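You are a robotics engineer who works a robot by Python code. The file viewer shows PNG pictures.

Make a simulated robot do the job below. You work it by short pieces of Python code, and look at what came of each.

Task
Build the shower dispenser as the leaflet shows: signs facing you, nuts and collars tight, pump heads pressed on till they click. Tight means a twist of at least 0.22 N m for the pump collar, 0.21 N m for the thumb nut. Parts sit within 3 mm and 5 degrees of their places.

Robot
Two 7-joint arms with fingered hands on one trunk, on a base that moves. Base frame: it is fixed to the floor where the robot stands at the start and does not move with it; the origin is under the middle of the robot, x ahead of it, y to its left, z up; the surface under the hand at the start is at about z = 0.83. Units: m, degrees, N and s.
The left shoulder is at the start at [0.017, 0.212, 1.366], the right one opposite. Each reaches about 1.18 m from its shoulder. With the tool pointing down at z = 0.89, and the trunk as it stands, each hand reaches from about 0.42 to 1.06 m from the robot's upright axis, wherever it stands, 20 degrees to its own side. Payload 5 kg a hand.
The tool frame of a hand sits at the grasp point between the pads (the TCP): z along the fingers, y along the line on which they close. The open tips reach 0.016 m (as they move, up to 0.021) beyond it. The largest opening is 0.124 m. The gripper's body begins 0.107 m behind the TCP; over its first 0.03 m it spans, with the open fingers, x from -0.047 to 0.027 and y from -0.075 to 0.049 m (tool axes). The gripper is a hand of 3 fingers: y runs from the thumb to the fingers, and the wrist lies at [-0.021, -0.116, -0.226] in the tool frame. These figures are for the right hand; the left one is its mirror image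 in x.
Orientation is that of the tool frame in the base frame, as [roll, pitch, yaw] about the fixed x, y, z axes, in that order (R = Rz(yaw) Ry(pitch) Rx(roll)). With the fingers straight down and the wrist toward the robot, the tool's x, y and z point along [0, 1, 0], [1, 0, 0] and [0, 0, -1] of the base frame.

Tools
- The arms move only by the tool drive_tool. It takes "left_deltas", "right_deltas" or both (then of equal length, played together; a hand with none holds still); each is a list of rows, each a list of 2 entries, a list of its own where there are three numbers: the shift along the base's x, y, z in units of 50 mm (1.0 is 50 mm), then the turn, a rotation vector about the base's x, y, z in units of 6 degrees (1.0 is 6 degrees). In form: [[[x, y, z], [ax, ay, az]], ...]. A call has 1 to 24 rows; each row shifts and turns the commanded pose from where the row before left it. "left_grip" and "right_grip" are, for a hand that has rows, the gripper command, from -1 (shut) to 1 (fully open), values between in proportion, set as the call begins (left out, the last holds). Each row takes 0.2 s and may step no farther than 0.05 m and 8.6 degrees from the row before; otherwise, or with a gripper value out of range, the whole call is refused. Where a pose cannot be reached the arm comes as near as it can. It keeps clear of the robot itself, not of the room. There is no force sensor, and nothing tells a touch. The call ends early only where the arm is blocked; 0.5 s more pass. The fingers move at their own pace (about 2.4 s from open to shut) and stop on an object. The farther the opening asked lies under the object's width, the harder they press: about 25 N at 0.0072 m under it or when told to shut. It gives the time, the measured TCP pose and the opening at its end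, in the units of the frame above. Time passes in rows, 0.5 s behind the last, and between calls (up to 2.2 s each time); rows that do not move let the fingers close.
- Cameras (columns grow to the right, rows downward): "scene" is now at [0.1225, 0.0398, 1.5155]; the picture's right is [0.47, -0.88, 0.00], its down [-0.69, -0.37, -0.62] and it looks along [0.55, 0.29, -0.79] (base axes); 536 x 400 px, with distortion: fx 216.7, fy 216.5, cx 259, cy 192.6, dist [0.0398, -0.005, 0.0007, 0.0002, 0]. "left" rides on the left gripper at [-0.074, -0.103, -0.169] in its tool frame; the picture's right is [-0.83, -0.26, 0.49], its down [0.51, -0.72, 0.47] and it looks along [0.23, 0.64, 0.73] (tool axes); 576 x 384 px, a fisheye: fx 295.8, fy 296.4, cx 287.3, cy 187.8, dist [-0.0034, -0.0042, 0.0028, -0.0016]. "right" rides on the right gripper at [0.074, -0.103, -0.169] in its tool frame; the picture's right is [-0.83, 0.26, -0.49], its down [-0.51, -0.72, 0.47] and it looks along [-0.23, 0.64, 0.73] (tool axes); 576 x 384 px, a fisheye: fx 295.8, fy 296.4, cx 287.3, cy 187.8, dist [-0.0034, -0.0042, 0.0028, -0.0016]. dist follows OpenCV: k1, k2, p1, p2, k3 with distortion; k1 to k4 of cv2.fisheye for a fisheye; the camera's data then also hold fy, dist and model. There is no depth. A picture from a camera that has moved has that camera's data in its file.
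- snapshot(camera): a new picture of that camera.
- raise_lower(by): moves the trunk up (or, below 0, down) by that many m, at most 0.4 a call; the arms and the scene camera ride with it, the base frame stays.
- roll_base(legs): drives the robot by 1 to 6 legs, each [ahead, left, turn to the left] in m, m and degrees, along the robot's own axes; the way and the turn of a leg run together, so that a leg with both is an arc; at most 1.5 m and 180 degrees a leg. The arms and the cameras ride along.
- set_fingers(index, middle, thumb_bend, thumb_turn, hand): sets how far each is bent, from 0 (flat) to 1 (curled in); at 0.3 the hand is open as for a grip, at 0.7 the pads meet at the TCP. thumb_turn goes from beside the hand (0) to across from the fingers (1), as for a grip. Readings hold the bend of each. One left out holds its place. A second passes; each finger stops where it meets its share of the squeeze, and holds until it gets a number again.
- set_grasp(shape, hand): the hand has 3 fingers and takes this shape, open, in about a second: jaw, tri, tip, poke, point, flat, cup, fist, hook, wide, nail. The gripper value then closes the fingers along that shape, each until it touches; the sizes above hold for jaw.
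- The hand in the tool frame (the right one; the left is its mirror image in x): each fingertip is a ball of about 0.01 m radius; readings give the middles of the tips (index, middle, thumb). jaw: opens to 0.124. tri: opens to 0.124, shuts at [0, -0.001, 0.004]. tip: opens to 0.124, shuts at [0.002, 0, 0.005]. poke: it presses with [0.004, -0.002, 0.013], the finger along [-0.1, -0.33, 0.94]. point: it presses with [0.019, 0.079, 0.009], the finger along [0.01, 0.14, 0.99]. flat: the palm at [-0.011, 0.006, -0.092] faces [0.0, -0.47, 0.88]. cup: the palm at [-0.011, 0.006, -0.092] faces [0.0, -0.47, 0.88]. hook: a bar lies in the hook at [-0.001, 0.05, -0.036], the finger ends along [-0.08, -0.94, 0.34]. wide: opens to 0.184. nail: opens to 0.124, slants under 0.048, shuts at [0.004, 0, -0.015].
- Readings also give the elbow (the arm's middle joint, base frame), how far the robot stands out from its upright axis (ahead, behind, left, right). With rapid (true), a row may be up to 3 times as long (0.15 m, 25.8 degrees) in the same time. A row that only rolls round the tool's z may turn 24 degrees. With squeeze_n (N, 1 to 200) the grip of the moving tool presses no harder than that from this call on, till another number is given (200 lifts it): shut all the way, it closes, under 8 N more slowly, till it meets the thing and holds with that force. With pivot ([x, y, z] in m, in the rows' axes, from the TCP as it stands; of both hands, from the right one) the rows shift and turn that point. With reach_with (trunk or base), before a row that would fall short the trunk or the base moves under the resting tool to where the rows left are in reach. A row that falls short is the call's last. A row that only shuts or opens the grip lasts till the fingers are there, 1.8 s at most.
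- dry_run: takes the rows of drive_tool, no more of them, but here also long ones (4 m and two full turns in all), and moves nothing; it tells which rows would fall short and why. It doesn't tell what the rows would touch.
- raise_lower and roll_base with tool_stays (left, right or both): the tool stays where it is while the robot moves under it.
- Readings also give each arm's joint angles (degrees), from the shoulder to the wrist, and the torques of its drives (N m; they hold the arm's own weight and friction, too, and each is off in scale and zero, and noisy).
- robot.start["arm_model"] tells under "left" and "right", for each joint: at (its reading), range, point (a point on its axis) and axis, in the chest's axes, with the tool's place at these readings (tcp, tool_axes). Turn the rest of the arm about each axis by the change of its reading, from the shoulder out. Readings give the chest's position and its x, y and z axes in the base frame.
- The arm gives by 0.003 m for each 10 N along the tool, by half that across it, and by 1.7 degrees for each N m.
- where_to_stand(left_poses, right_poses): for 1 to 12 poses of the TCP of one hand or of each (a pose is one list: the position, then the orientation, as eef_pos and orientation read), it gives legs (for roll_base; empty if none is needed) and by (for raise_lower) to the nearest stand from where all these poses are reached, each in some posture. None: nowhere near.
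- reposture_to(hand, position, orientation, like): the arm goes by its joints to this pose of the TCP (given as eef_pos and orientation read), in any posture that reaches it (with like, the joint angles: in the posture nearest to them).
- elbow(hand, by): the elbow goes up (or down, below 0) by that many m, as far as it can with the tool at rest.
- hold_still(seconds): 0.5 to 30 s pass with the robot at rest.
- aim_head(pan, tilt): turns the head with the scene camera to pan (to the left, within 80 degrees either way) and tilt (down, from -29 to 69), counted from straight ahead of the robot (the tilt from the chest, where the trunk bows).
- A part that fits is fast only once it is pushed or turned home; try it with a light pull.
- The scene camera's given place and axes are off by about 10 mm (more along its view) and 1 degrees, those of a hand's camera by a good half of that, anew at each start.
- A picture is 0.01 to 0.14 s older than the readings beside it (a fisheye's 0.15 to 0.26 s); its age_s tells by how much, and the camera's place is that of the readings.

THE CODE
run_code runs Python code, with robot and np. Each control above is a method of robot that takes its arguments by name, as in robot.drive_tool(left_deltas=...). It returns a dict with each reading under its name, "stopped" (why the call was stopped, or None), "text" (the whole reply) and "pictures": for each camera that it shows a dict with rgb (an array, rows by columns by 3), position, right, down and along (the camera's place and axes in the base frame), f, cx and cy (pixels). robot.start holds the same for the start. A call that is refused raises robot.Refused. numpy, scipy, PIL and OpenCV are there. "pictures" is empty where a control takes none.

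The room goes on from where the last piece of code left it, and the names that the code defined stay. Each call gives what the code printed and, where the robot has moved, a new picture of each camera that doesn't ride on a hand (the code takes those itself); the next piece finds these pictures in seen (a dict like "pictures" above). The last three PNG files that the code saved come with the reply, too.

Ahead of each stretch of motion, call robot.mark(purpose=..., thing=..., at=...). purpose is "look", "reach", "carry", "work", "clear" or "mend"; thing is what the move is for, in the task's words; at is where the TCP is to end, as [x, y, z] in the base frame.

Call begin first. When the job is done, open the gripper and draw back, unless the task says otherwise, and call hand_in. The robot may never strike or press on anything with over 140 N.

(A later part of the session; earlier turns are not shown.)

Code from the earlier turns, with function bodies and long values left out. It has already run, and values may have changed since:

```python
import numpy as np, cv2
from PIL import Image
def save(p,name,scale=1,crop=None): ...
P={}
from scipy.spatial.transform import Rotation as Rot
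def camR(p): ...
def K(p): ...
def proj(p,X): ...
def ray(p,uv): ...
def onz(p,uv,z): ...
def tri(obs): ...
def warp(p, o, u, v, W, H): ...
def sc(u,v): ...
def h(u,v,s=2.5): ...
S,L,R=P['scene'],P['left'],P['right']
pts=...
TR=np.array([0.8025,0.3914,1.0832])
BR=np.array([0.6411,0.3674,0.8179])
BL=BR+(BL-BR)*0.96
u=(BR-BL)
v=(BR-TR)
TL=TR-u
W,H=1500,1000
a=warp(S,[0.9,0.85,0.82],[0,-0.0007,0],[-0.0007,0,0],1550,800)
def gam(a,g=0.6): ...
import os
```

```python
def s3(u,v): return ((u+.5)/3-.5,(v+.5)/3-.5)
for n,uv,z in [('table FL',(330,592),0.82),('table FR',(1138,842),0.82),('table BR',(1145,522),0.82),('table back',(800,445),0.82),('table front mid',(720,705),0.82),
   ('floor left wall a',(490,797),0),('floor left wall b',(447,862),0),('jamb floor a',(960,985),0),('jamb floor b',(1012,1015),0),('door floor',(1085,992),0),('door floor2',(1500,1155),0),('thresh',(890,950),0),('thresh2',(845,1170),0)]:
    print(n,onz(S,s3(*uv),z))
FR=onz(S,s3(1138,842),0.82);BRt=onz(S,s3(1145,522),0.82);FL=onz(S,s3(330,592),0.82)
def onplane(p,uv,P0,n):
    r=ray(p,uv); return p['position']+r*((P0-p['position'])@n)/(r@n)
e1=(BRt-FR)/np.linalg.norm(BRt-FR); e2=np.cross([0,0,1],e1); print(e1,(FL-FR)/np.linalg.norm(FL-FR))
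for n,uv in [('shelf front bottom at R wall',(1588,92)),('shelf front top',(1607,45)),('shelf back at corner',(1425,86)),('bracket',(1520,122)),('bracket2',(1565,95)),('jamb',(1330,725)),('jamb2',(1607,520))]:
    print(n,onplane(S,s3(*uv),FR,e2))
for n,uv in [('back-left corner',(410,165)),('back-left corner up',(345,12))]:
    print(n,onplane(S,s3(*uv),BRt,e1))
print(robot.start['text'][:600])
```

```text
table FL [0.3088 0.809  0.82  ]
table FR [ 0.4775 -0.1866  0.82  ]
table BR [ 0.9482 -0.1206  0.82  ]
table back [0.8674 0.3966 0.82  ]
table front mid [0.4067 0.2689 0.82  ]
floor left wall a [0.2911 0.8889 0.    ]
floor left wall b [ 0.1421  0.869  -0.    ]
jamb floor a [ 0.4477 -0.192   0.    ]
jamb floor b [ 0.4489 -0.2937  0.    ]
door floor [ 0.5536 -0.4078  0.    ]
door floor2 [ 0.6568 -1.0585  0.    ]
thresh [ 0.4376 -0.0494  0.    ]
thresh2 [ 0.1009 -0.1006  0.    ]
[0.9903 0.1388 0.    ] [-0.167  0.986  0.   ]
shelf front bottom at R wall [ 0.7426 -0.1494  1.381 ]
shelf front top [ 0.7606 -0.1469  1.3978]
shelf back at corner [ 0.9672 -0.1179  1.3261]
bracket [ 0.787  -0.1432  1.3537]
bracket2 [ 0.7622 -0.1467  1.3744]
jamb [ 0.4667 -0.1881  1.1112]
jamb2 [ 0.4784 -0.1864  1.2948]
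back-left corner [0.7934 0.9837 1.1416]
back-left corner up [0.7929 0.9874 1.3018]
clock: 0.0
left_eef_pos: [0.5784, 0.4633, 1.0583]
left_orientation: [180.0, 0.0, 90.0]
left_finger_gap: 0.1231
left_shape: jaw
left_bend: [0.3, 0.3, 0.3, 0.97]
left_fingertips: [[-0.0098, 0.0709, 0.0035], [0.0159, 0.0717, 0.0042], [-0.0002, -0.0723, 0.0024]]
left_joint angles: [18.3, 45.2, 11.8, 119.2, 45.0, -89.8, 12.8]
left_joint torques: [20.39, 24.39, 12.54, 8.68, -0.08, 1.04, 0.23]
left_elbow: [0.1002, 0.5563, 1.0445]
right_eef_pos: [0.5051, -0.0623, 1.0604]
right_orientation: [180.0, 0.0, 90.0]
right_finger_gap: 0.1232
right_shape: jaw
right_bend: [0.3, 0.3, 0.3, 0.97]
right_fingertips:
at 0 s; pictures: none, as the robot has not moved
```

```python
AM=robot.start['arm_model']
def rpy(o): return Rot.from_euler('xyz',o,degrees=True).as_matrix()
def torpy(Rm): return Rot.from_matrix(Rm).as_euler('xyz',degrees=True)
ST=robot.start
def fk(hand,q,st=None):
    st=st or ST
    m=AM[hand]; Rm=np.eye(3); t=np.zeros(3); pts=[]; axs=[]
    for i in range(7):
        a=np.array(m['axis'][i]); a=a/np.linalg.norm(a); p=np.array(m['point'][i])
        pts.append(Rm@p+t); axs.append(Rm@a)
        Ri=Rot.from_rotvec(a*np.radians(q[i]-m['at'][i])).as_matrix()
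        t=t+Rm@(p-Ri@p); Rm=Rm@Ri
    C=np.array(st['chest axes']).T; c=np.array(st['chest position'])
    T=np.array(m['tool_axes']).T
    return C@(Rm@np.array(m['tcp'])+t)+c, C@Rm@T, np.array(pts)@C.T+c, np.array(axs)@C.T
for hd in ['left','right']:
    p,Rm,pts,axs=fk(hd,ST[hd+'_joint angles']); print(p,torpy(Rm)); print(pts); print(axs)
r=robot.dry_run(left_deltas=[[[-1,-4,0],[0,0,0]],[[0,-4,-3],[0,0,0]]])
print(r)
```

```text
[0.5779 0.4618 1.0589] [179.9371   0.0801  90.0323]
[[0.0164 0.1275 1.3665]
 [0.0164 0.2113 1.3665]
 [0.0305 0.3131 1.2663]
 [0.0976 0.5559 1.0429]
 [0.2275 0.5496 1.1085]
 [0.4618 0.4834 1.2843]
 [0.495  0.4834 1.2404]]
[[ 0.     -1.      0.    ]
 [ 0.9902  0.      0.1397]
 [-0.0984 -0.7096  0.6977]
 [ 0.2996 -0.6897 -0.6592]
 [-0.7804  0.2203 -0.5852]
 [-0.1763 -0.9754 -0.1322]
 [-0.6027  0.0008  0.798 ]]
[ 0.5044 -0.0614  1.0602] [-179.8913   -0.0628   90.0247]
[[ 0.0164 -0.1284  1.3665]
 [ 0.0164 -0.2121  1.3665]
 [ 0.0915 -0.2903  1.2725]
 [ 0.2946 -0.4503  1.0567]
 [ 0.3474 -0.3305  1.121 ]
 [ 0.389  -0.083   1.2859]
 [ 0.422  -0.083   1.242 ]]
[[ 0.     -1.      0.    ]
 [-0.7811  0.     -0.6244]
 [ 0.5236 -0.5447 -0.6551]
 [ 0.3557 -0.5589  0.749 ]
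 [ 0.1385  0.8241  0.5492]
 [ 0.7057 -0.4712  0.5291]
 [ 0.6003  0.0011 -0.7998]]
{'stopped': None, 'text': 'every row is in reach\nleft fingertips at the last pose, as now bent (base frame): [[0.599, 0.054, 0.904], [0.599, 0.079, 0.903], [0.456, 0.063, 0.906]]', 'every row is in reach': '', 'left fingertips at the last pose, as now bent (base frame)': [[0.599, 0.054, 0.904], [0.599, 0.079, 0.903], [0.456, 0.063, 0.906]], 'pictures': {}}
at 0 s; pictures: scene
```

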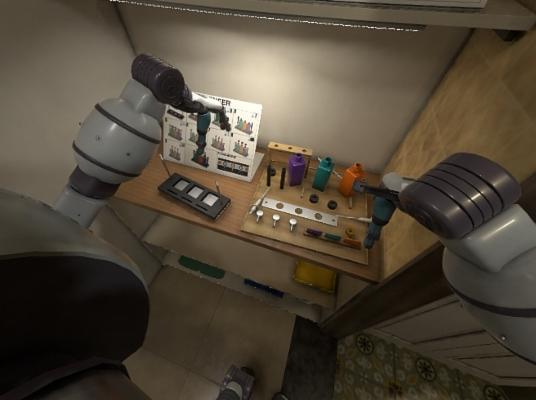

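```python
from scipy.optimize import least_squares
def down(yaw): return rpy([180,0,yaw])
def rv(v): return Rot.from_rotvec(np.radians(np.array(v,float))).as_matrix()
def logR(Rm): return np.degrees(Rot.from_matrix(Rm).as_rotvec())
def ik(hand,p,Rm,q0,w=1e-3,st=None,qref=None):
    lo,hi=np.array(AM[hand]['range']).T
    q=np.clip(np.array(q0,float),lo+1,hi-1); qref=q.copy() if qref is None else np.array(qref,float)
    for it in range(80):
        pp,RR,pts,axs=fk(hand,q,st)
        e=np.r_[p-pp,0.3*np.radians(logR(Rm@RR.T))]
        J=np.vstack([np.cross(axs,pp-pts).T,0.3*axs.T])
        if np.linalg.norm(e)<1e-5: break
        free=np.ones(7,bool)
        for k in range(4):
            Jf=J*free
            dq=np.degrees(Jf.T@np.linalg.solve(Jf@Jf.T+1e-4*np.eye(6),e))
            m=np.abs(dq).max()
            if m>15: dq*=15/m
            bad=((q+dq<lo+2)&(dq<0))|((q+dq>hi-2)&(dq>0))
            if not bad.any(): break
            free&=~bad
        q=np.clip(q+dq,lo+2,hi-2)
    return q,np.linalg.norm(e),pts
def dry(hand,steps):
    rows=[[list(map(float,np.array(d)/0.05)),list(map(float,np.array(a)/6))] for d,a in steps]
    return robot.dry_run(**{hand+'_deltas':rows})['text']
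qL=np.array(ST['left_joint angles']); 
for name,pp in [('nutL',[0.48,0.66,0.965]),('nutR',[0.48,0.40,0.965]),('sign',[0.545,0.02,0.86])]:
  for sgn in (1,-1):
    q,e,_=ik('left',np.array(pp),down(90),qL)
    for a in range(0,181,15):
        q,e,pts=ik('left',np.array(pp),down(90+sgn*a),q)
        if a%30==0 or e>1e-3: print(name,90+sgn*a,np.round(q),round(e,4),np.round(pts[3],2),np.round(pts[5],2))
        if e>1e-3: break
p0=np.array(ST['left_eef_pos'])
for pp in ([0.48,0.66,0.965],[0.48,0.40,0.965]):
  for sgn in (1,-1):
    print(pp,sgn,dry('left',[(np.array(pp)-p0,[0,0,0])]+[([0,0,0],[0,0,sgn*15])]*12))
```

```text
nutL 90 [ -5.  45.  36. 106.  57. -76. -12.] 0.0 [-0.04  0.57  1.05] [0.36 0.68 1.19]
nutL 120 [ -2.  41.  33. 113.  33. -81.  20.] 0.0 [-0.03  0.54  1.02] [0.37 0.62 1.19]
nutL 150 [  5.  37.  27. 115.  12. -96.  45.] 0.0 [0.01 0.51 0.99] [0.4  0.57 1.19]
nutL 180 [  14.   33.   21.  111.   -5. -112.   65.] 0.0 [0.07 0.49 0.98] [0.46 0.54 1.19]
nutL 210 [  36.    7.   37.  103.  -51. -111.   56.] 0.0 [0.25 0.29 0.95] [0.52 0.55 1.19]
nutL 240 [  51.    0.   51.   92.  -75. -111.   73.] 0.0 [0.35 0.24 1.02] [0.57 0.58 1.19]
nutL 270 [  68.   -1.   70.   82.  -92. -111.   98.] 0.0 [0.43 0.23 1.12] [0.6  0.64 1.19]
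nutL 90 [ -5.  45.  36. 106.  57. -76. -12.] 0.0 [-0.04  0.57  1.05] [0.36 0.68 1.19]
nutL 60 [ -3.  52.  32.  96.  79. -79. -43.] 0.0 [-0.02  0.6   1.09] [0.39 0.74 1.19]
nutL 30 [  5.  59.  22.  86.  93. -90. -72.] 0.0 [0.03 0.63 1.13] [0.44 0.77 1.19]
nutL 0 [  18.   63.    5.   77.   97. -104.  -97.] 0.0 [0.08 0.64 1.16] [0.5  0.78 1.19]
nutL -30 [  34.   68.  -19.   73.   99. -112. -123.] 0.0 [0.13 0.65 1.2 ] [0.56 0.75 1.19]
nutL -60 [  60.   73.  -59.   75.  100. -112. -148.] 0.0 [0.16 0.66 1.27] [0.59 0.7  1.19]
nutL -90 [  70.   75.  -73.   87.   89. -113. -160.] 0.0443 [0.16 0.66 1.29] [0.59 0.61 1.19]
nutR 90 [ -1.  38.  15. 132.  36. -84.  15.] 0.0 [-0.02  0.51  1.  ] [0.36 0.42 1.19]
nutR 120 [  4.  31.   9. 135.  12. -98.  39.] 0.0 [0.01 0.46 0.96] [0.37 0.36 1.19]
nutR 150 [  17.   56.  -19.  133.   19. -112.   93.] 0.0 [0.08 0.6  1.09] [0.4  0.31 1.19]
nutR 180 [  78.   68.  -89.  126.   52. -111.  148.] 0.0 [0.21 0.64 1.28] [0.46 0.28 1.19]
nutR 210 [  84.   67.  -93.  116.   71. -110.  164.] 0.0445 [0.23 0.64 1.3 ] [0.53 0.33 1.2 ]
nutR 90 [ -1.  38.  15. 132.  36. -84.  15.] 0.0 [-0.02  0.51  1.  ] [0.36 0.42 1.19]
nutR 60 [ -2.  47.  16. 125.  62. -75. -13.] 0.0 [-0.02  0.57  1.05] [0.39 0.48 1.19]
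nutR 30 [  3.  55.   9. 116.  83. -78. -43.] 0.0 [0.02 0.61 1.09] [0.44 0.51 1.19]
nutR 0 [ 16.  58.  -3. 108.  95. -90. -69.] 0.0 [0.08 0.61 1.11] [0.5  0.52 1.19]
nutR -30 [  28.   56.  -15.  102.   97. -106.  -91.] 0.0 [0.13 0.6  1.12] [0.56 0.49 1.19]
nutR -60 [  50.   63.  -46.  101.  102. -108. -115.] 0.0 [0.19 0.63 1.2 ] [0.59 0.44 1.19]
nutR -90 [  73.   64.  -77.  103.  100. -110. -138.] 0.0 [0.24 0.63 1.26] [0.6  0.38 1.19]
sign 90 [ 20.  15. -36. 119.  -4. -89.  38.] 0.0 [0.13 0.32 0.91] [0.43 0.04 1.09]
sign 120 [  19.    5.  -35.  115.  -25. -102.   56.] 0.0 [0.12 0.23 0.9 ] [ 0.43 -0.02  1.09]
sign 150 [  16.  -13.  -26.  108.  -49. -108.   67.] 0.0 [0.1  0.09 0.91] [ 0.47 -0.07  1.09]
sign 165 [  15.  -13.  -25.  106.  -51. -108.   79.] 0.0381 [0.09 0.09 0.91] [ 0.47 -0.07  1.06]
sign 90 [ 20.  15. -36. 119.  -4. -89.  38.] 0.0 [0.13 0.32 0.91] [0.43 0.04 1.09]
sign 60 [ 25.  25. -37. 118.  20. -77.  16.] 0.0 [0.16 0.39 0.94] [0.46 0.1  1.09]
sign 30 [ 33.  32. -42. 113.  47. -70. -11.] 0.0 [0.2  0.44 0.99] [0.51 0.13 1.09]
sign 0 [ 42.  33. -47. 104.  70. -73. -43.] 0.0 [0.26 0.45 1.02] [0.57 0.14 1.09]
sign -30 [ 50.  29. -53.  95.  83. -86. -71.] 0.0 [0.31 0.42 1.05] [0.62 0.11 1.09]
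sign -60 [  57.   25.  -60.   87.   88. -100.  -95.] 0.0 [0.35 0.38 1.07] [0.66 0.06 1.09]
sign -90 [  62.   20.  -68.   84.   86. -112. -118.] 0.0 [0.39 0.35 1.09] [ 0.66 -0.    1.09]
[0.48, 0.66, 0.965] 1 every row is in reach
left fingertips at the last pose, as now bent (base frame): [[0.409, 0.668, 0.961], [0.409, 0.643, 0.96], [0.552, 0.659, 0.963]]
[0.48, 0.66, 0.965] -1 every row is in reach
left fingertips at the last pose, as now bent (base frame): [[0.409, 0.668, 0.961], [0.409, 0.643, 0.96], [0.552, 0.659, 0.963]]
[0.48, 0.4, 0.965] 1 left hand would fall short: row 11, 12, 13 (row 11: joint 2, 6 at its end (1 is at the shoulder); short by 0.001 m and 12.0 degrees; another posture of the arm reaches the last pose; with reach_with the robot looks for a place from which the rows are in reach)
left fingertips at the last pose, as now bent (base frame): [[0.409, 0.408, 0.961], [0.409, 0.383, 0.96], [0.552, 0.399, 0.963]]
[0.48, 0.4, 0.965] -1 every row is in reach
left fingertips at the last pose, as now bent (base frame): [[0.409, 0.408, 0.961], [0.409, 0.383, 0.96], [0.552, 0.399, 0.963]]
at 0 s; pictures: scene
```

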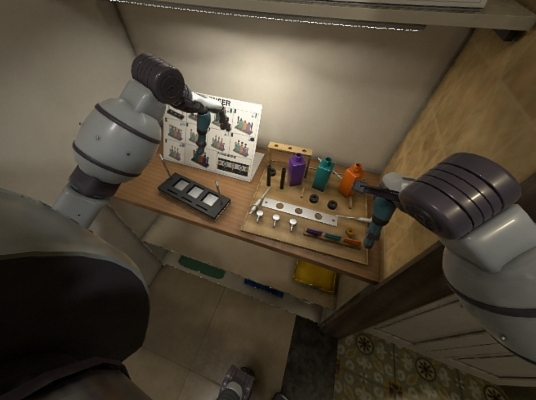

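```python
def tcp(st,hand): return np.array(st[hand+'_eef_pos'],float), rpy(st[hand+'_orientation'])
MOUNT={}
for hd in ['left','right']:
    p,Rm=tcp(ST,hd); c=P[hd]
    MOUNT[hd]=(Rm.T@(c['position']-p),Rm.T@camR(c)); print(hd,MOUNT[hd])
def vcam(hand,p,Rm,mount=None):
    t,M=(mount or MOUNT)[hand]; C=Rm@M
    c=dict(P[hand]); c.update(position=p+Rm@t,right=C[:,0],down=C[:,1],along=C[:,2]); return c
keys=np.array([[0.48,0.66,0.97],[0.48,0.40,0.97],[0.44,0.53,0.84],[0.55,0.02,0.84],[0.73,0.2,0.95],[0.74,0.0,0.9],[0.63,-0.12,0.83],[0.5,0.25,0.83]])
qR=np.array(ST['right_joint angles'])
for pp,Rm in [([0.30,-0.22,0.92],down(90)),([0.30,-0.18,0.92],down(130)),([0.32,-0.18,0.92],rv([12,-12,0])@down(125)),([0.33,-0.18,0.92],rv([15,-20,0])@down(110)),([0.33,-0.20,0.92],rv([25,-15,0])@down(110))]:
    pp=np.array(pp); c=vcam('right',pp,Rm)
    q,e,pts=ik('right',pp,Rm,qR)
    print(pp,torpy(Rm).round(),c['position'],q.round(),round(e,4),pts[3],pts[5]); print(proj(c,keys).round().tolist())
```

```text
left (array([-0.0754, -0.1039, -0.1688]), array([[-0.8303,  0.5069,  0.2318],
       [-0.2615, -0.7215,  0.6412],
       [ 0.4922,  0.4717,  0.7315]]))
right (array([ 0.0746, -0.1023, -0.1691]), array([[-0.8302, -0.5075, -0.2306],
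       [ 0.2633, -0.7215,  0.6404],
       [-0.4914,  0.471 ,  0.7326]]))
[ 0.3  -0.22  0.92] [180.   0.  90.] [ 0.1977 -0.1454  1.0891] [ 43.  75. -80. 137.  15. -57.  81.] 0.1177 [ 0.1076 -0.665   1.2372] [ 0.282  -0.2915  1.0748]
[[-33.0, -86.0], [8.0, -84.0], [-36.0, -22.0], [173.0, 36.0], [173.0, -76.0], [249.0, -16.0], [266.0, 65.0], [51.0, 1.0]]
[ 0.3  -0.18  0.92] [180.   0. 130.] [ 0.1737 -0.1886  1.0891] [ 43.  78. -75. 137.  39. -35.  30.] 0.0792 [ 0.0959 -0.6728  1.259 ] [ 0.2977 -0.3131  1.097 ]
[[199.0, -97.0], [233.0, -71.0], [178.0, -44.0], [322.0, 99.0], [360.0, 8.0], [404.0, 89.0], [388.0, 165.0], [240.0, 19.0]]
[ 0.32 -0.18  0.92] [163.  -3. 125.] [ 0.1612 -0.2098  1.0561] [ 14.  82. -59. 137. -26. -19.  85.] 0.0579 [ 0.0416 -0.6819  1.2727] [ 0.2276 -0.3462  1.0513]
[[138.0, -37.0], [172.0, -16.0], [121.0, 16.0], [272.0, 138.0], [296.0, 50.0], [348.0, 119.0], [346.0, 192.0], [183.0, 71.0]]
[ 0.33 -0.18  0.92] [156.  -7. 112.] [ 0.1569 -0.1835  1.041 ] [ -7.  76. -44. 137. -53. -32. 109.] 0.0571 [-0.0001 -0.6705  1.2259] [ 0.1794 -0.324   1.0159]
[[51.0, -11.0], [90.0, 5.0], [40.0, 48.0], [218.0, 146.0], [223.0, 53.0], [287.0, 113.0], [302.0, 185.0], [113.0, 94.0]]
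[ 0.33 -0.2   0.92] [157. -18. 114.] [ 0.1681 -0.232   1.0519] [-37.  70.  -6. 141. -23. -19.  88.] 0.0084 [-0.0824 -0.6607  1.228 ] [ 0.1823 -0.3483  1.0585]
[[49.0, 35.0], [84.0, 44.0], [47.0, 91.0], [221.0, 154.0], [219.0, 65.0], [289.0, 112.0], [310.0, 180.0], [120.0, 122.0]]
at 0 s; pictures: none, as the robot has not moved
```

```python
res=[]
rng=np.random.default_rng(0)
def freeR(uv):
    u,v=uv[:,0],uv[:,1]
    return (u>15)&(v>12)&(v<370)&((u<285)|(v<95))&(u<540)&(np.hypot(u-287,v-188)<315)
for i in range(4000):
    pp=np.array([rng.uniform(0.28,0.36),rng.uniform(-0.32,-0.17),rng.uniform(0.8,0.95)])
    Rm=rv([rng.uniform(0,35),rng.uniform(-30,5),0])@down(rng.uniform(90,130))
    c=vcam('right',pp,Rm)
    if not freeR(proj(c,keys)).all(): continue
    wr=pp+Rm@np.array([-0.021,-0.116,-0.226])
    d=np.linalg.norm(wr-np.array([0.016,-0.212,1.3665]))
    if d<0.335: continue
    res.append((c['position'][0]+0.7*c['position'][1]+0.5*c['position'][2],pp,Rm,c,d))
res.sort(key=lambda x:-x[0]); print(len(res))
for s,pp,Rm,c,d in res[:6]:
    q=qR.copy(); p0,R0=tcp(ST,'right')
    for f in np.linspace(0,1,11)[1:]:
        q,e,pts=ik('right',p0+(pp-p0)*f,rv(logR(Rm@R0.T)*f)@R0,q)
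    print(pp,torpy(Rm).round(),c['position'],round(d,3),q.round(),round(e,4),pts[3],pts[5]); print(proj(c,keys).round().tolist())
```

```text
180
[ 0.3547 -0.2916  0.9328] [172. -24. 106.] [ 0.2334 -0.3212  1.1032] 0.405 [ 55.  97. -92. 137.  -3. -12.  98.] 0.0 [ 0.0017 -0.6915  1.3793] [ 0.2432 -0.4325  1.1128]
[[19.0, 37.0], [46.0, 41.0], [28.0, 88.0], [177.0, 118.0], [177.0, 25.0], [248.0, 60.0], [267.0, 128.0], [90.0, 103.0]]
[ 0.3337 -0.2332  0.9411] [164. -19. 107.] [ 0.1866 -0.2486  1.092 ] 0.343 [ 41.  92. -87. 141. -40. -26. 124.] 0.0276 [ 0.029  -0.6914  1.349 ] [ 0.2041 -0.3811  1.0856]
[[19.0, 32.0], [53.0, 40.0], [23.0, 89.0], [194.0, 139.0], [190.0, 45.0], [261.0, 88.0], [283.0, 158.0], [95.0, 114.0]]
[ 0.3477 -0.2721  0.9138] [168. -25. 109.] [ 0.2177 -0.31    1.076 ] 0.412 [ 51.  94. -93. 136. -36. -14. 127.] 0.0 [ 0.0173 -0.6918  1.3621] [ 0.229  -0.4214  1.0822]
[[29.0, 41.0], [57.0, 43.0], [36.0, 92.0], [191.0, 121.0], [189.0, 33.0], [261.0, 67.0], [282.0, 133.0], [101.0, 107.0]]
[ 0.354  -0.2895  0.9479] [162. -25. 113.] [ 0.2117 -0.3349  1.0973] 0.41 [  70.   99. -109.  136.  -60.   -9.  147.] 0.0 [-0.0228 -0.6902  1.376 ] [ 0.2255 -0.4461  1.1019]
[[36.0, 60.0], [63.0, 66.0], [41.0, 111.0], [185.0, 150.0], [189.0, 63.0], [255.0, 99.0], [272.0, 164.0], [102.0, 131.0]]
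[ 0.3368 -0.2351  0.9478] [152. -19. 110.] [ 0.165  -0.2573  1.0687] 0.359 [ 35.  92. -87. 141. -65. -36. 140.] 0.012 [ 0.0272 -0.6913  1.3468] [ 0.1699 -0.3779  1.0679]
[[17.0, 61.0], [51.0, 70.0], [17.0, 117.0], [183.0, 174.0], [181.0, 86.0], [249.0, 129.0], [270.0, 194.0], [87.0, 146.0]]
[ 0.3399 -0.3147  0.9255] [170. -22. 110.] [ 0.2131 -0.3464  1.0915] 0.416 [  62.   99. -102.  135.  -15.   -7.  104.] 0.0 [-0.0215 -0.6899  1.3868] [ 0.2281 -0.4567  1.1046]
[[35.0, 21.0], [62.0, 26.0], [40.0, 71.0], [182.0, 106.0], [189.0, 21.0], [254.0, 57.0], [268.0, 121.0], [100.0, 88.0]]
at 0 s; pictures: none, as the robot has not moved
```

```python
import pickle
CMD={hd:list(tcp(ST,hd)) for hd in ['left','right']}
LAST=ST
PICS=[]
def addpic(cam,pic,st,tag):
    d=dict(pic); d['cam']=cam; d['tag']=tag; d['id']=len(PICS)
    d['st']={k:v for k,v in st.items() if k not in('pictures','text','arm_model')}
    PICS.append(d); return d
for c in ['scene','left','right']: addpic(c,P[c],ST,'start')
def snap(cam,tag=''):
    r=robot.snapshot(camera=cam)
    st=r if 'left_eef_pos' in r else LAST
    d=addpic(cam,r['pictures'][cam],st,tag); print('pic',d['id'],cam,tag); return d
def plan(hand,wps,v=0.04,w=8.0,n=None,blend=0.03):
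    # wps: list of (p,R or None); returns list of absolute poses
    p0,R0=CMD[hand]; W=[(np.array(p0),R0)]
    for p,Rm in wps: W.append((np.array(p,float),W[-1][1] if Rm is None else Rm))
    ps=[];qs=[]
    ds=0.05
    for (a,Ra),(b,Rb) in zip(W[:-1],W[1:]):
        lg=logR(Rb@Ra.T); L=max(np.linalg.norm(b-a)/v,np.linalg.norm(lg)/w,1e-3); m=max(int(np.ceil(L/ds)),1)
        for f in np.arange(m)/m: ps.append(a+(b-a)*f); qs.append(Rot.from_matrix(rv(lg*f)@Ra).as_quat())
    ps.append(W[-1][0]); qs.append(Rot.from_matrix(W[-1][1]).as_quat())
    ps=np.array(ps); qs=np.array(qs)
    for i in range(1,len(qs)):
        if qs[i]@qs[i-1]<0: qs[i]*=-1
    k=int(max(1,min(round(2*blend/v/ds),len(ps))))
    def sm(A): 
        B=np.vstack([np.repeat(A[:1],k,0),A,np.repeat(A[-1:],k,0)])
        return np.stack([np.convolve(B[:,j],np.ones(k)/k,'valid') for j in range(A.shape[1])],1)
    ps=sm(ps); qs=sm(qs)
    nn=max(1,int(np.ceil((len(ps)-1)*ds-0.05)))
    if n: nn=max(n,nn)
    t=np.linspace(0,len(ps)-1,nn+1)[1:]
    pi=np.stack([np.interp(t,np.arange(len(ps)),ps[:,j]) for j in range(3)],1)
    qi=np.stack([np.interp(t,np.arange(len(ps)),qs[:,j]) for j in range(4)],1)
    return [(a,Rot.from_quat(b).as_matrix()) for a,b in zip(pi,qi)]
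def torows(hand,poses):
    p,Rm=CMD[hand]; rows=[]
    for a,Ra in poses:
        rows.append([[float(x) for x in (a-p)/0.05],[float(x) for x in logR(Ra@Rm.T)/6]]); p,Rm=a,Ra
    return rows
def report(r,hands):
    global LAST
    LAST=r
    for hd in hands:
        p,Rm=tcp(r,hd)
        print(hd,'t',r['clock'],'pos',p,'err mm',np.round((p-CMD[hd][0])*1000,1),'ori',r[hd+'_orientation'],'err',np.round(logR(Rm@CMD[hd][1].T),2),'gap',r[hd+'_finger_gap'],'elbow',r[hd+'_elbow'])
    if r['stopped']: print('STOPPED',r['stopped'])
def run(left=None,right=None,lg=None,rg=None,quiet=False,**kw):
    H={k:v for k,v in (('left',left),('right',right)) if v}
    n=max(len(v) for v in H.values())
    for k in H: H[k]=list(H[k])+[H[k][-1]]*(n-len(H[k]))
    for i in range(0,n,24):
        a=dict(kw)
        for k in H: a[k+'_deltas']=torows(k,H[k][i:i+24])
        if lg is not None and i==0: a['left_grip']=float(lg)
        if rg is not None and i==0: a['right_grip']=float(rg)
        r=robot.drive_tool(**a)
        for k in H: CMD[k]=list(H[k][i:i+24][-1])
        if r['stopped']: break
    if quiet and not r['stopped']: globals()['LAST']=r
    else: report(r,H.keys())
    return r
def check(hand,poses):
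    rows=torows(hand,poses[:24]); print(len(poses),robot.dry_run(**{hand+'_deltas':rows})['text'].split('\n')[0])
def gap2g(g): return 2*g/0.124-1
pr=plan('right',[([0.38,-0.10,1.02],None),([0.32,-0.24,0.88],rpy([166,-18,108]))])
pl=plan('left',[([0.50,0.30,1.05],down(95)),([0.49,0.20,1.00],down(99))],n=len(pr))
check('right',pr);check('left',pl)
robot.mark(purpose='reach',thing='teal sign',at=[0.545,0.02,0.86])
r=run(pl,pr,lg=gap2g(0.045))
print(r['text'])
a=snap('left','way in 1'); b=snap('right','park'); c=snap('scene','1')
save(a,'l.png',2.5); save(b,'r.png',2.5); save(c,'s.png',5,(130,70,410,290))
```

```text
11 right hand would fall short: row 3, 4, 5, 6, 7, 8, 9, 10, 11 (row 3: joint 4 at its end (1 is at the shoulder); short by 0.025 m and 0.0 degrees; another posture of the arm reaches the last pose; with reach_with the robot looks for a place from which the rows are in reach)
11 every row is in reach
left t 1.9 pos [0.5511 0.4043 1.0558] err mm [ 61.1 204.3  55.8] ori [-180.0, 0.1, 91.5] err [-0.1  -0.01 -7.5 ] gap 0.0433 elbow [0.0909, 0.5421, 1.0265]
right t 1.9 pos [ 0.4547 -0.0774  1.0434] err mm [134.7 162.6 163.4] ori [180.0, 0.0, 90.0] err [-19.92  10.95 -15.57] gap 0.1237 elbow [0.2598, -0.4737, 1.0428]
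clock: 1.9
left_eef_pos: [0.5511, 0.4043, 1.0558]
left_orientation: [-180.0, 0.1, 91.5]
left_finger_gap: 0.0433
left_shape: jaw
left_bend: [0.58, 0.56, 0.56, 1.0]
left_fingertips: [[-0.008, 0.0289, 0.0053], [0.0157, 0.031, 0.004], [0.0002, -0.031, 0.003]]
left_joint angles: [16.8, 43.2, 8.9, 127.2, 40.6, -93.4, 20.2]
left_joint torques: [19.31, 21.25, 11.68, 7.96, -0.26, 1.09, 0.2]
left_elbow: [0.0909, 0.5421, 1.0265]
right_eef_pos: [0.4547, -0.0774, 1.0434]
right_orientation: [180.0, 0.0, 90.0]
right_finger_gap: 0.1237
right_shape: jaw
right_bend: [0.3, 0.3, 0.3, 0.97]
right_fingertips: [[0.0087, 0.0713, 0.0045], [-0.0161, 0.0719, 0.0052], [0.0002, -0.0714, 0.0026]]
right_joint angles: [44.1, 36.4, -48.8, 143.9, 22.0, -111.4, 63.9]
right_joint torques: [17.14, 4.4, 8.89, 9.72, -1.24, 0.47, 0.03]
right_elbow: [0.2598, -0.4737, 1.0428]
right hand out of reach, approached as far as the arm can: row 3 (row 3: joint 4 at its end (1 is at the shoulder); short by 0.024 m and 0.0 degrees)
left joints allow a turn about the tool's z of: [220.0, -40.0]
right joints allow a turn about the tool's z of: [10.0, -270.0]
trunk travel left (down, up): [-0.549, 0.014]
robot x, y, heading: [0.0006, -0.0014, 0.0]
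stands out: [0.628, 0.26, 0.636, 0.566]
chest position: [-0.0032, -0.0002, 1.3701]
chest axes: [[0.984, 0.0, -0.1783], [0.0, 1.0, -0.0001], [0.1783, 0.0001, 0.984]]
head pan, tilt: [28.1, 51.8]
pic 3 left way in 1
pic 4 right park
pic 5 scene 1
at 2 s; pictures: scene, l.png, r.png, s.png
```

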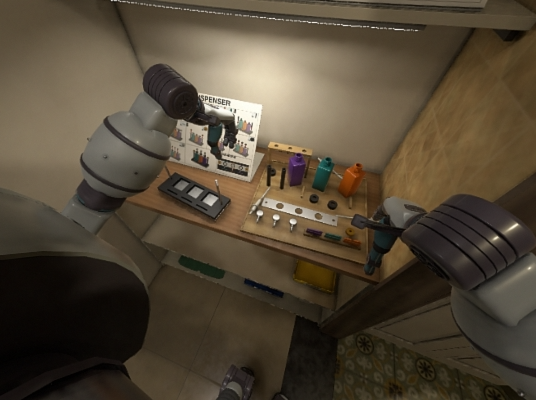

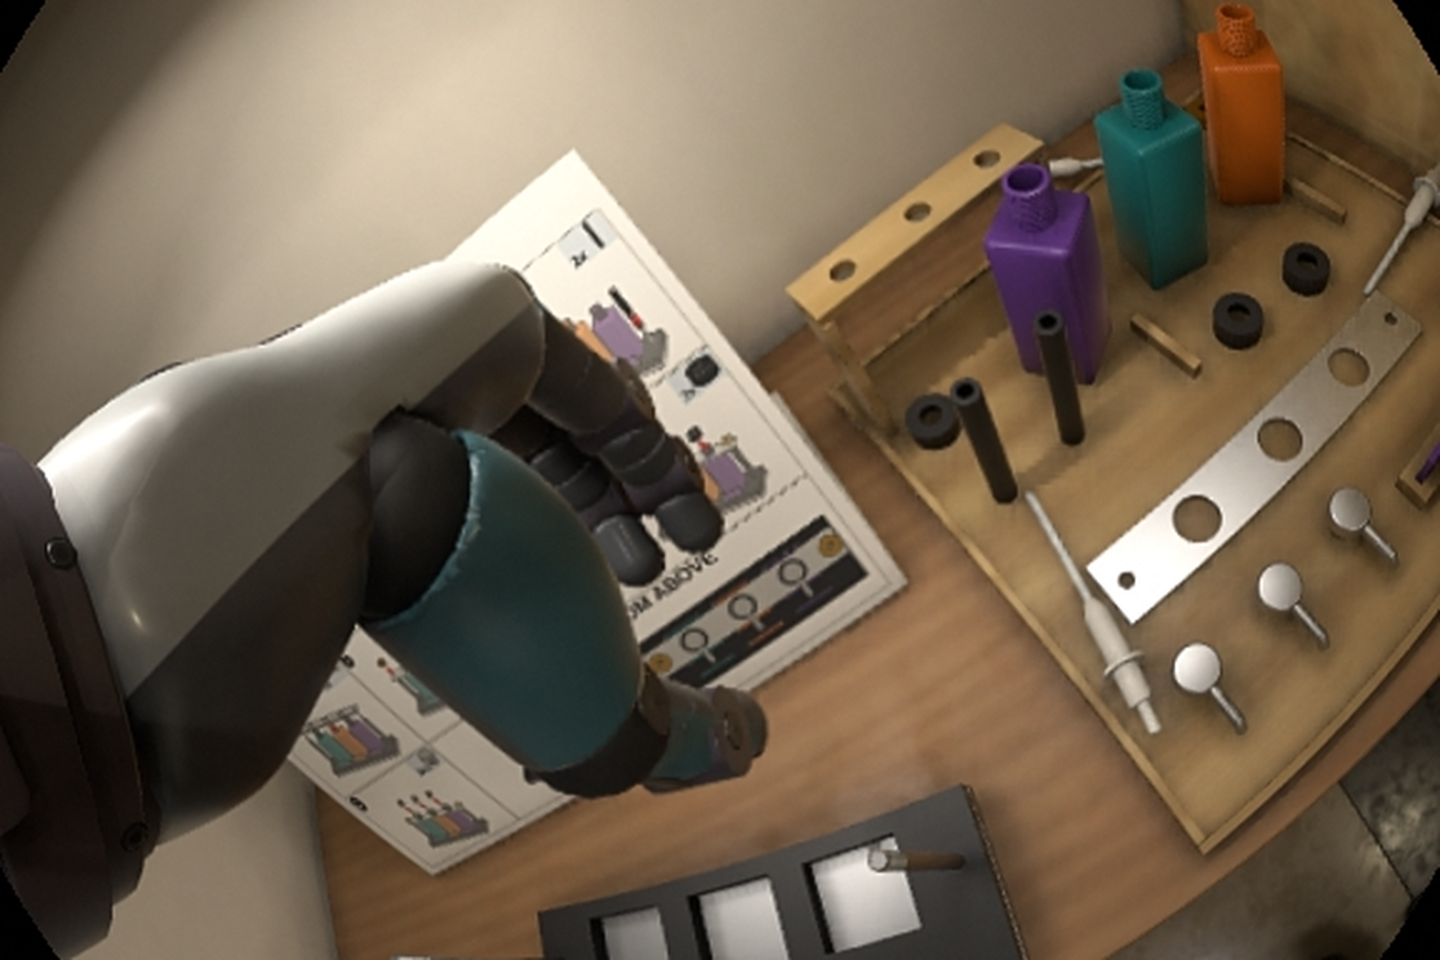

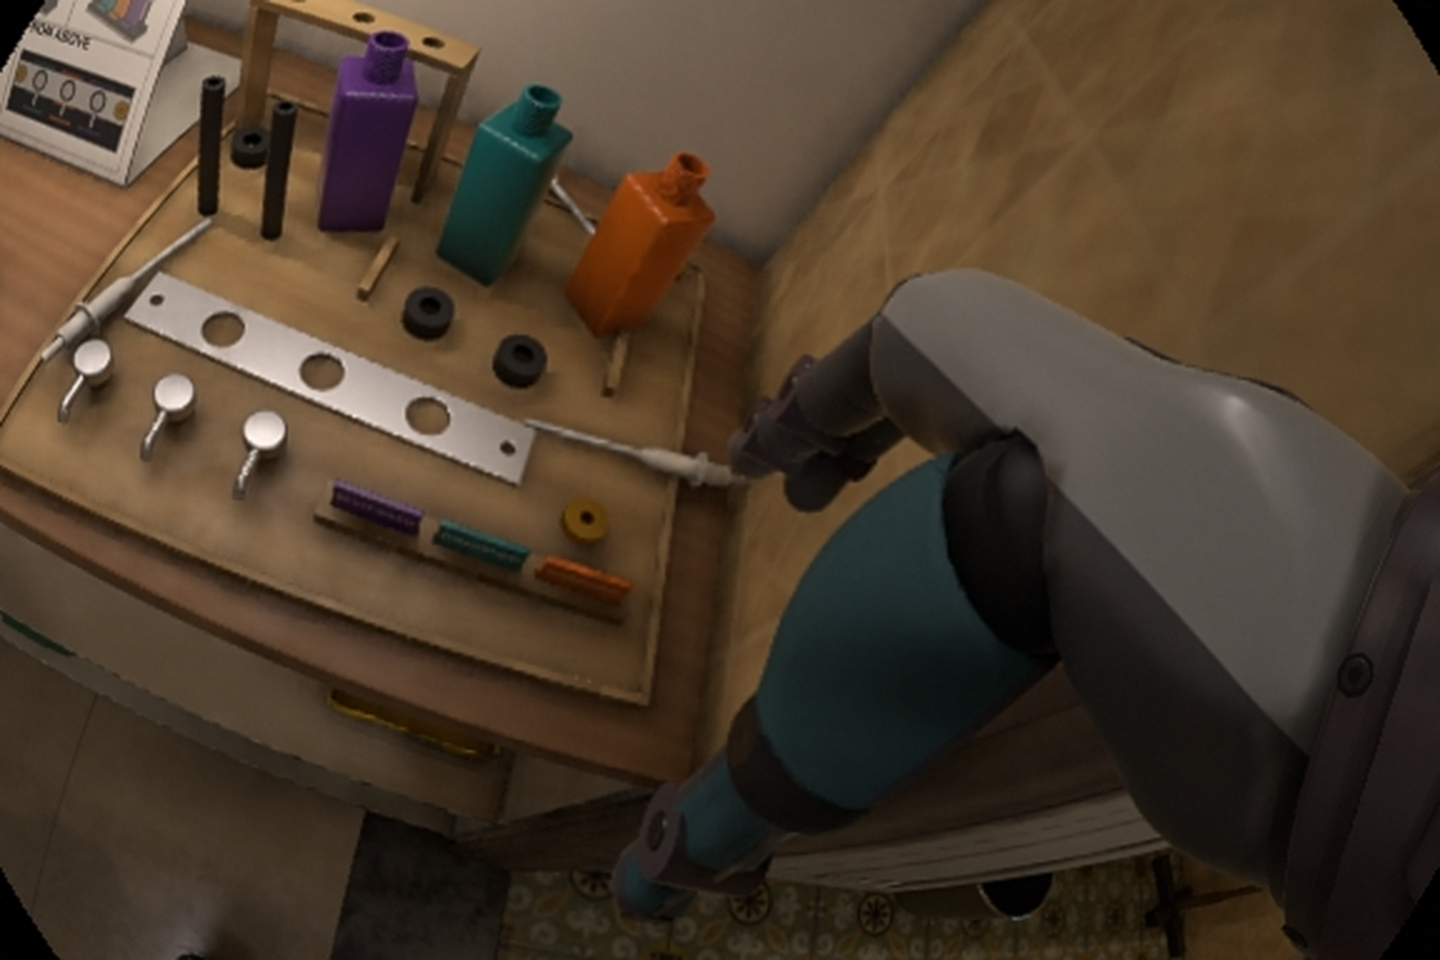

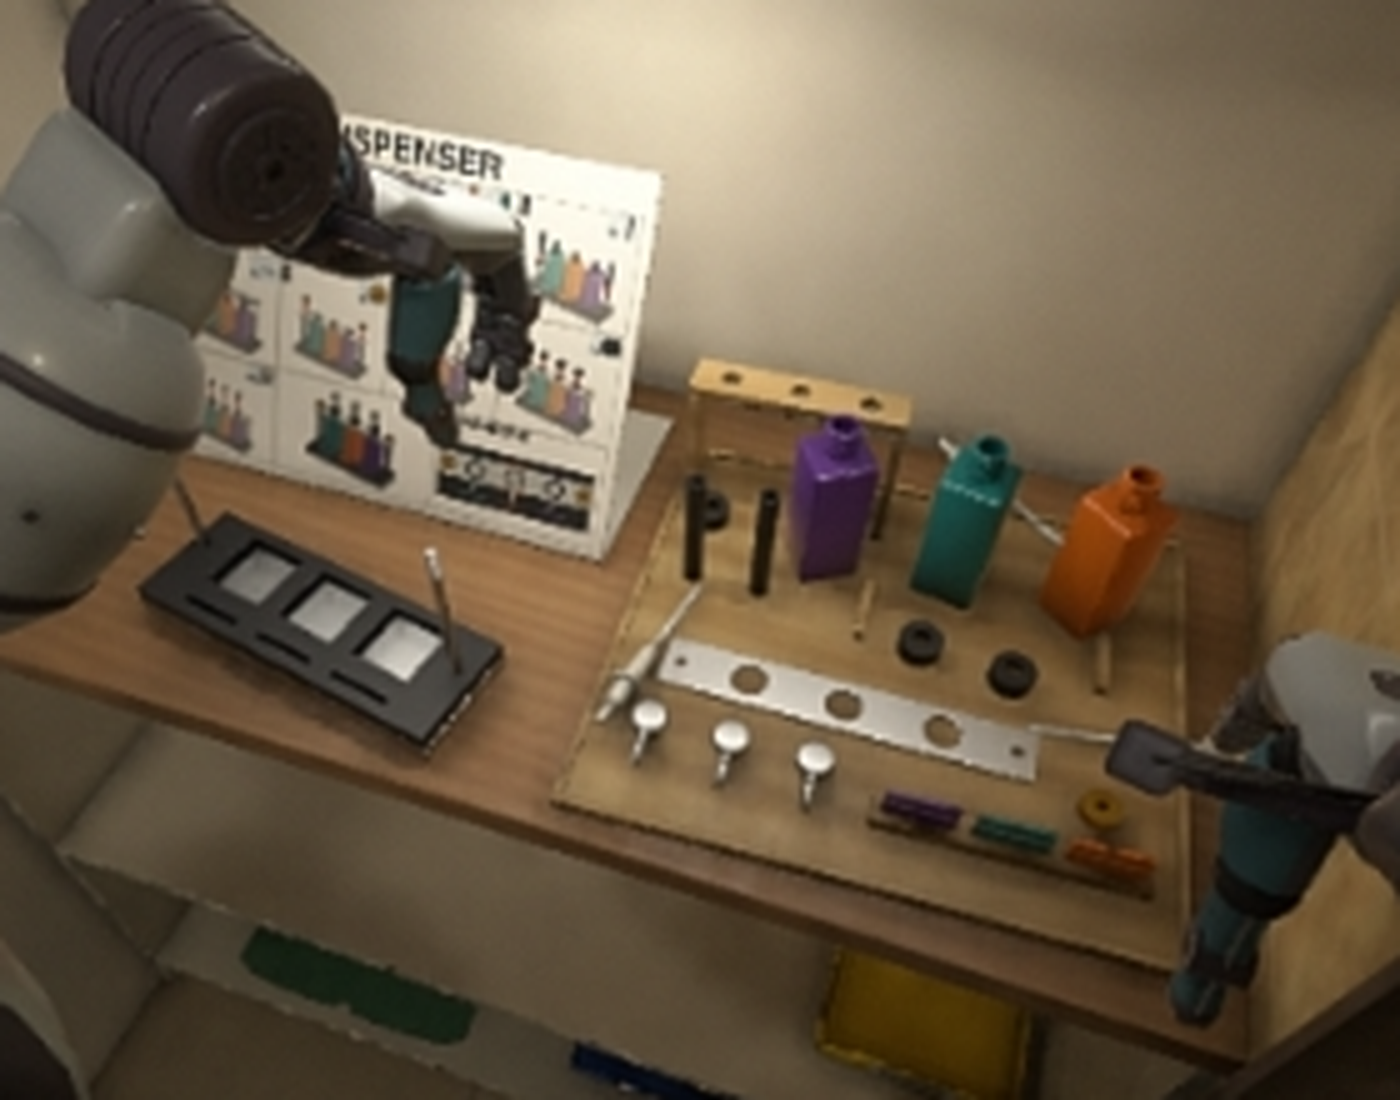

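```python
print(pl[2][0],torpy(pl[2][1]))
CMD['left']=list(pl[2]); CMD['right']=list(tcp(LAST,'right'))
def check(hand,poses):
    # poses may be longer than 24: subsample
    idx=np.unique(np.linspace(0,len(poses)-1,min(24,len(poses))).round().astype(int))
    t=robot.dry_run(**{hand+'_deltas':torows(hand,[poses[i] for i in idx])})['text'].split('\n')[0]
    return t.startswith('every row'),t
def run(left=None,right=None,lg=None,rg=None,quiet=False,nocheck=False,**kw):
    H={k:v for k,v in (('left',left),('right',right)) if v}
    if not nocheck:
        for k in H:
            ok,t=check(k,H[k])
            if not ok: raise RuntimeError(k+': '+t)
    n=max(len(v) for v in H.values())
    for k in H: H[k]=list(H[k])+[H[k][-1]]*(n-len(H[k]))
    for i in range(0,n,24):
        a=dict(kw)
        for k in H: a[k+'_deltas']=torows(k,H[k][i:i+24])
        if lg is not None and i==0: a['left_grip']=float(lg)
        if rg is not None and i==0: a['right_grip']=float(rg)
        r=robot.drive_tool(**a)
        for k in H: CMD[k]=list(H[k][i:i+24][-1])
        bad=r['stopped'] or 'out of reach' in r['text'] or 'blocked' in r['text']
        if bad: break
    globals()['LAST']=r
    if not quiet or bad: report(r,H.keys())
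    if bad:
        print(r['text']); raise RuntimeError('move ended short')
    return r
for wp in ([([0.42,-0.09,0.93],None),([0.37,-0.12,0.87],None),([0.32,-0.24,0.83],rpy([166,-18,108]))],
           [([0.43,-0.09,0.93],None),([0.38,-0.11,0.86],None),([0.32,-0.24,0.80],rpy([166,-18,108]))],
           [([0.43,-0.09,0.93],None),([0.38,-0.11,0.86],None),([0.33,-0.22,0.82],rpy([170,-12,105]))]):
    pr=plan('right',wp); print(len(pr),check('right',pr)); c=vcam('right',*pr[-1]); print(c['position'],proj(c,keys).round().tolist())
```

```text
[0.5497 0.4035 1.0553] [180.       0.      91.8307]
11 (True, 'every row is in reach')
[ 0.1781 -0.2568  0.9856] [[35.0, -18.0], [70.0, -21.0], [34.0, 33.0], [212.0, 68.0], [211.0, -10.0], [284.0, 31.0], [308.0, 93.0], [107.0, 49.0]]
11 (True, 'every row is in reach')
[ 0.1781 -0.2568  0.9556] [[36.0, -29.0], [72.0, -35.0], [34.0, 22.0], [215.0, 50.0], [213.0, -22.0], [288.0, 17.0], [313.0, 77.0], [108.0, 34.0]]
10 (True, 'every row is in reach')
[ 0.1934 -0.2131  0.981 ] [[29.0, -59.0], [67.0, -62.0], [24.0, -4.0], [218.0, 44.0], [218.0, -41.0], [295.0, 10.0], [317.0, 79.0], [102.0, 16.0]]
at 2 s; pictures: scene
```

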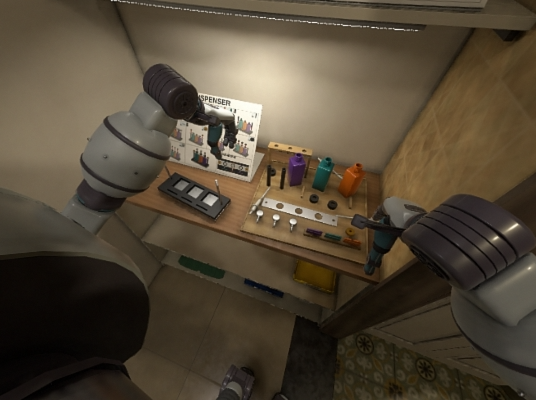

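```python
pr=plan('right',[([0.42,-0.09,0.93],None),([0.37,-0.12,0.87],None),([0.32,-0.24,0.85],rpy([158,-26,110]))])
c=vcam('right',*pr[-1]); print(c['position'],proj(c,keys).round().tolist())
pl=plan('left',[([0.50,0.30,1.04],down(95)),([0.49,0.20,0.99],down(99))],n=len(pr))
robot.mark(purpose='reach',thing='teal sign',at=[0.545,0.02,0.86])
r=run(pl,pr,rg=gap2g(0.03))
a=snap('left','way in 2'); b=snap('right','park'); c=snap('scene','2')
save(a,'l.png',2.5); save(b,'r.png',2.5); save(c,'s.png',5,(130,70,410,290))
```

```text
[ 0.1662 -0.2799  0.9892] [[29.0, 46.0], [62.0, 42.0], [33.0, 96.0], [203.0, 115.0], [195.0, 42.0], [269.0, 72.0], [297.0, 128.0], [104.0, 107.0]]
left t 5.4 pos [0.49   0.1998 0.9899] err mm [ 0.  -0.2 -0.1] ori [179.9, 0.3, 98.7] err [-0.28 -0.14 -0.3 ] gap 0.045 elbow [0.1078, 0.4415, 0.9549]
right t 5.4 pos [ 0.319  -0.2392  0.8495] err mm [-1.   0.8 -0.5] ori [158.2, -26.1, 109.9] err [ 0.03  0.2  -0.01] gap 0.0287 elbow [0.0107, -0.6808, 1.2791]
pic 6 left way in 2
pic 7 right park
pic 8 scene 2
at 5 s; pictures: scene, l.png, r.png, s.png
```

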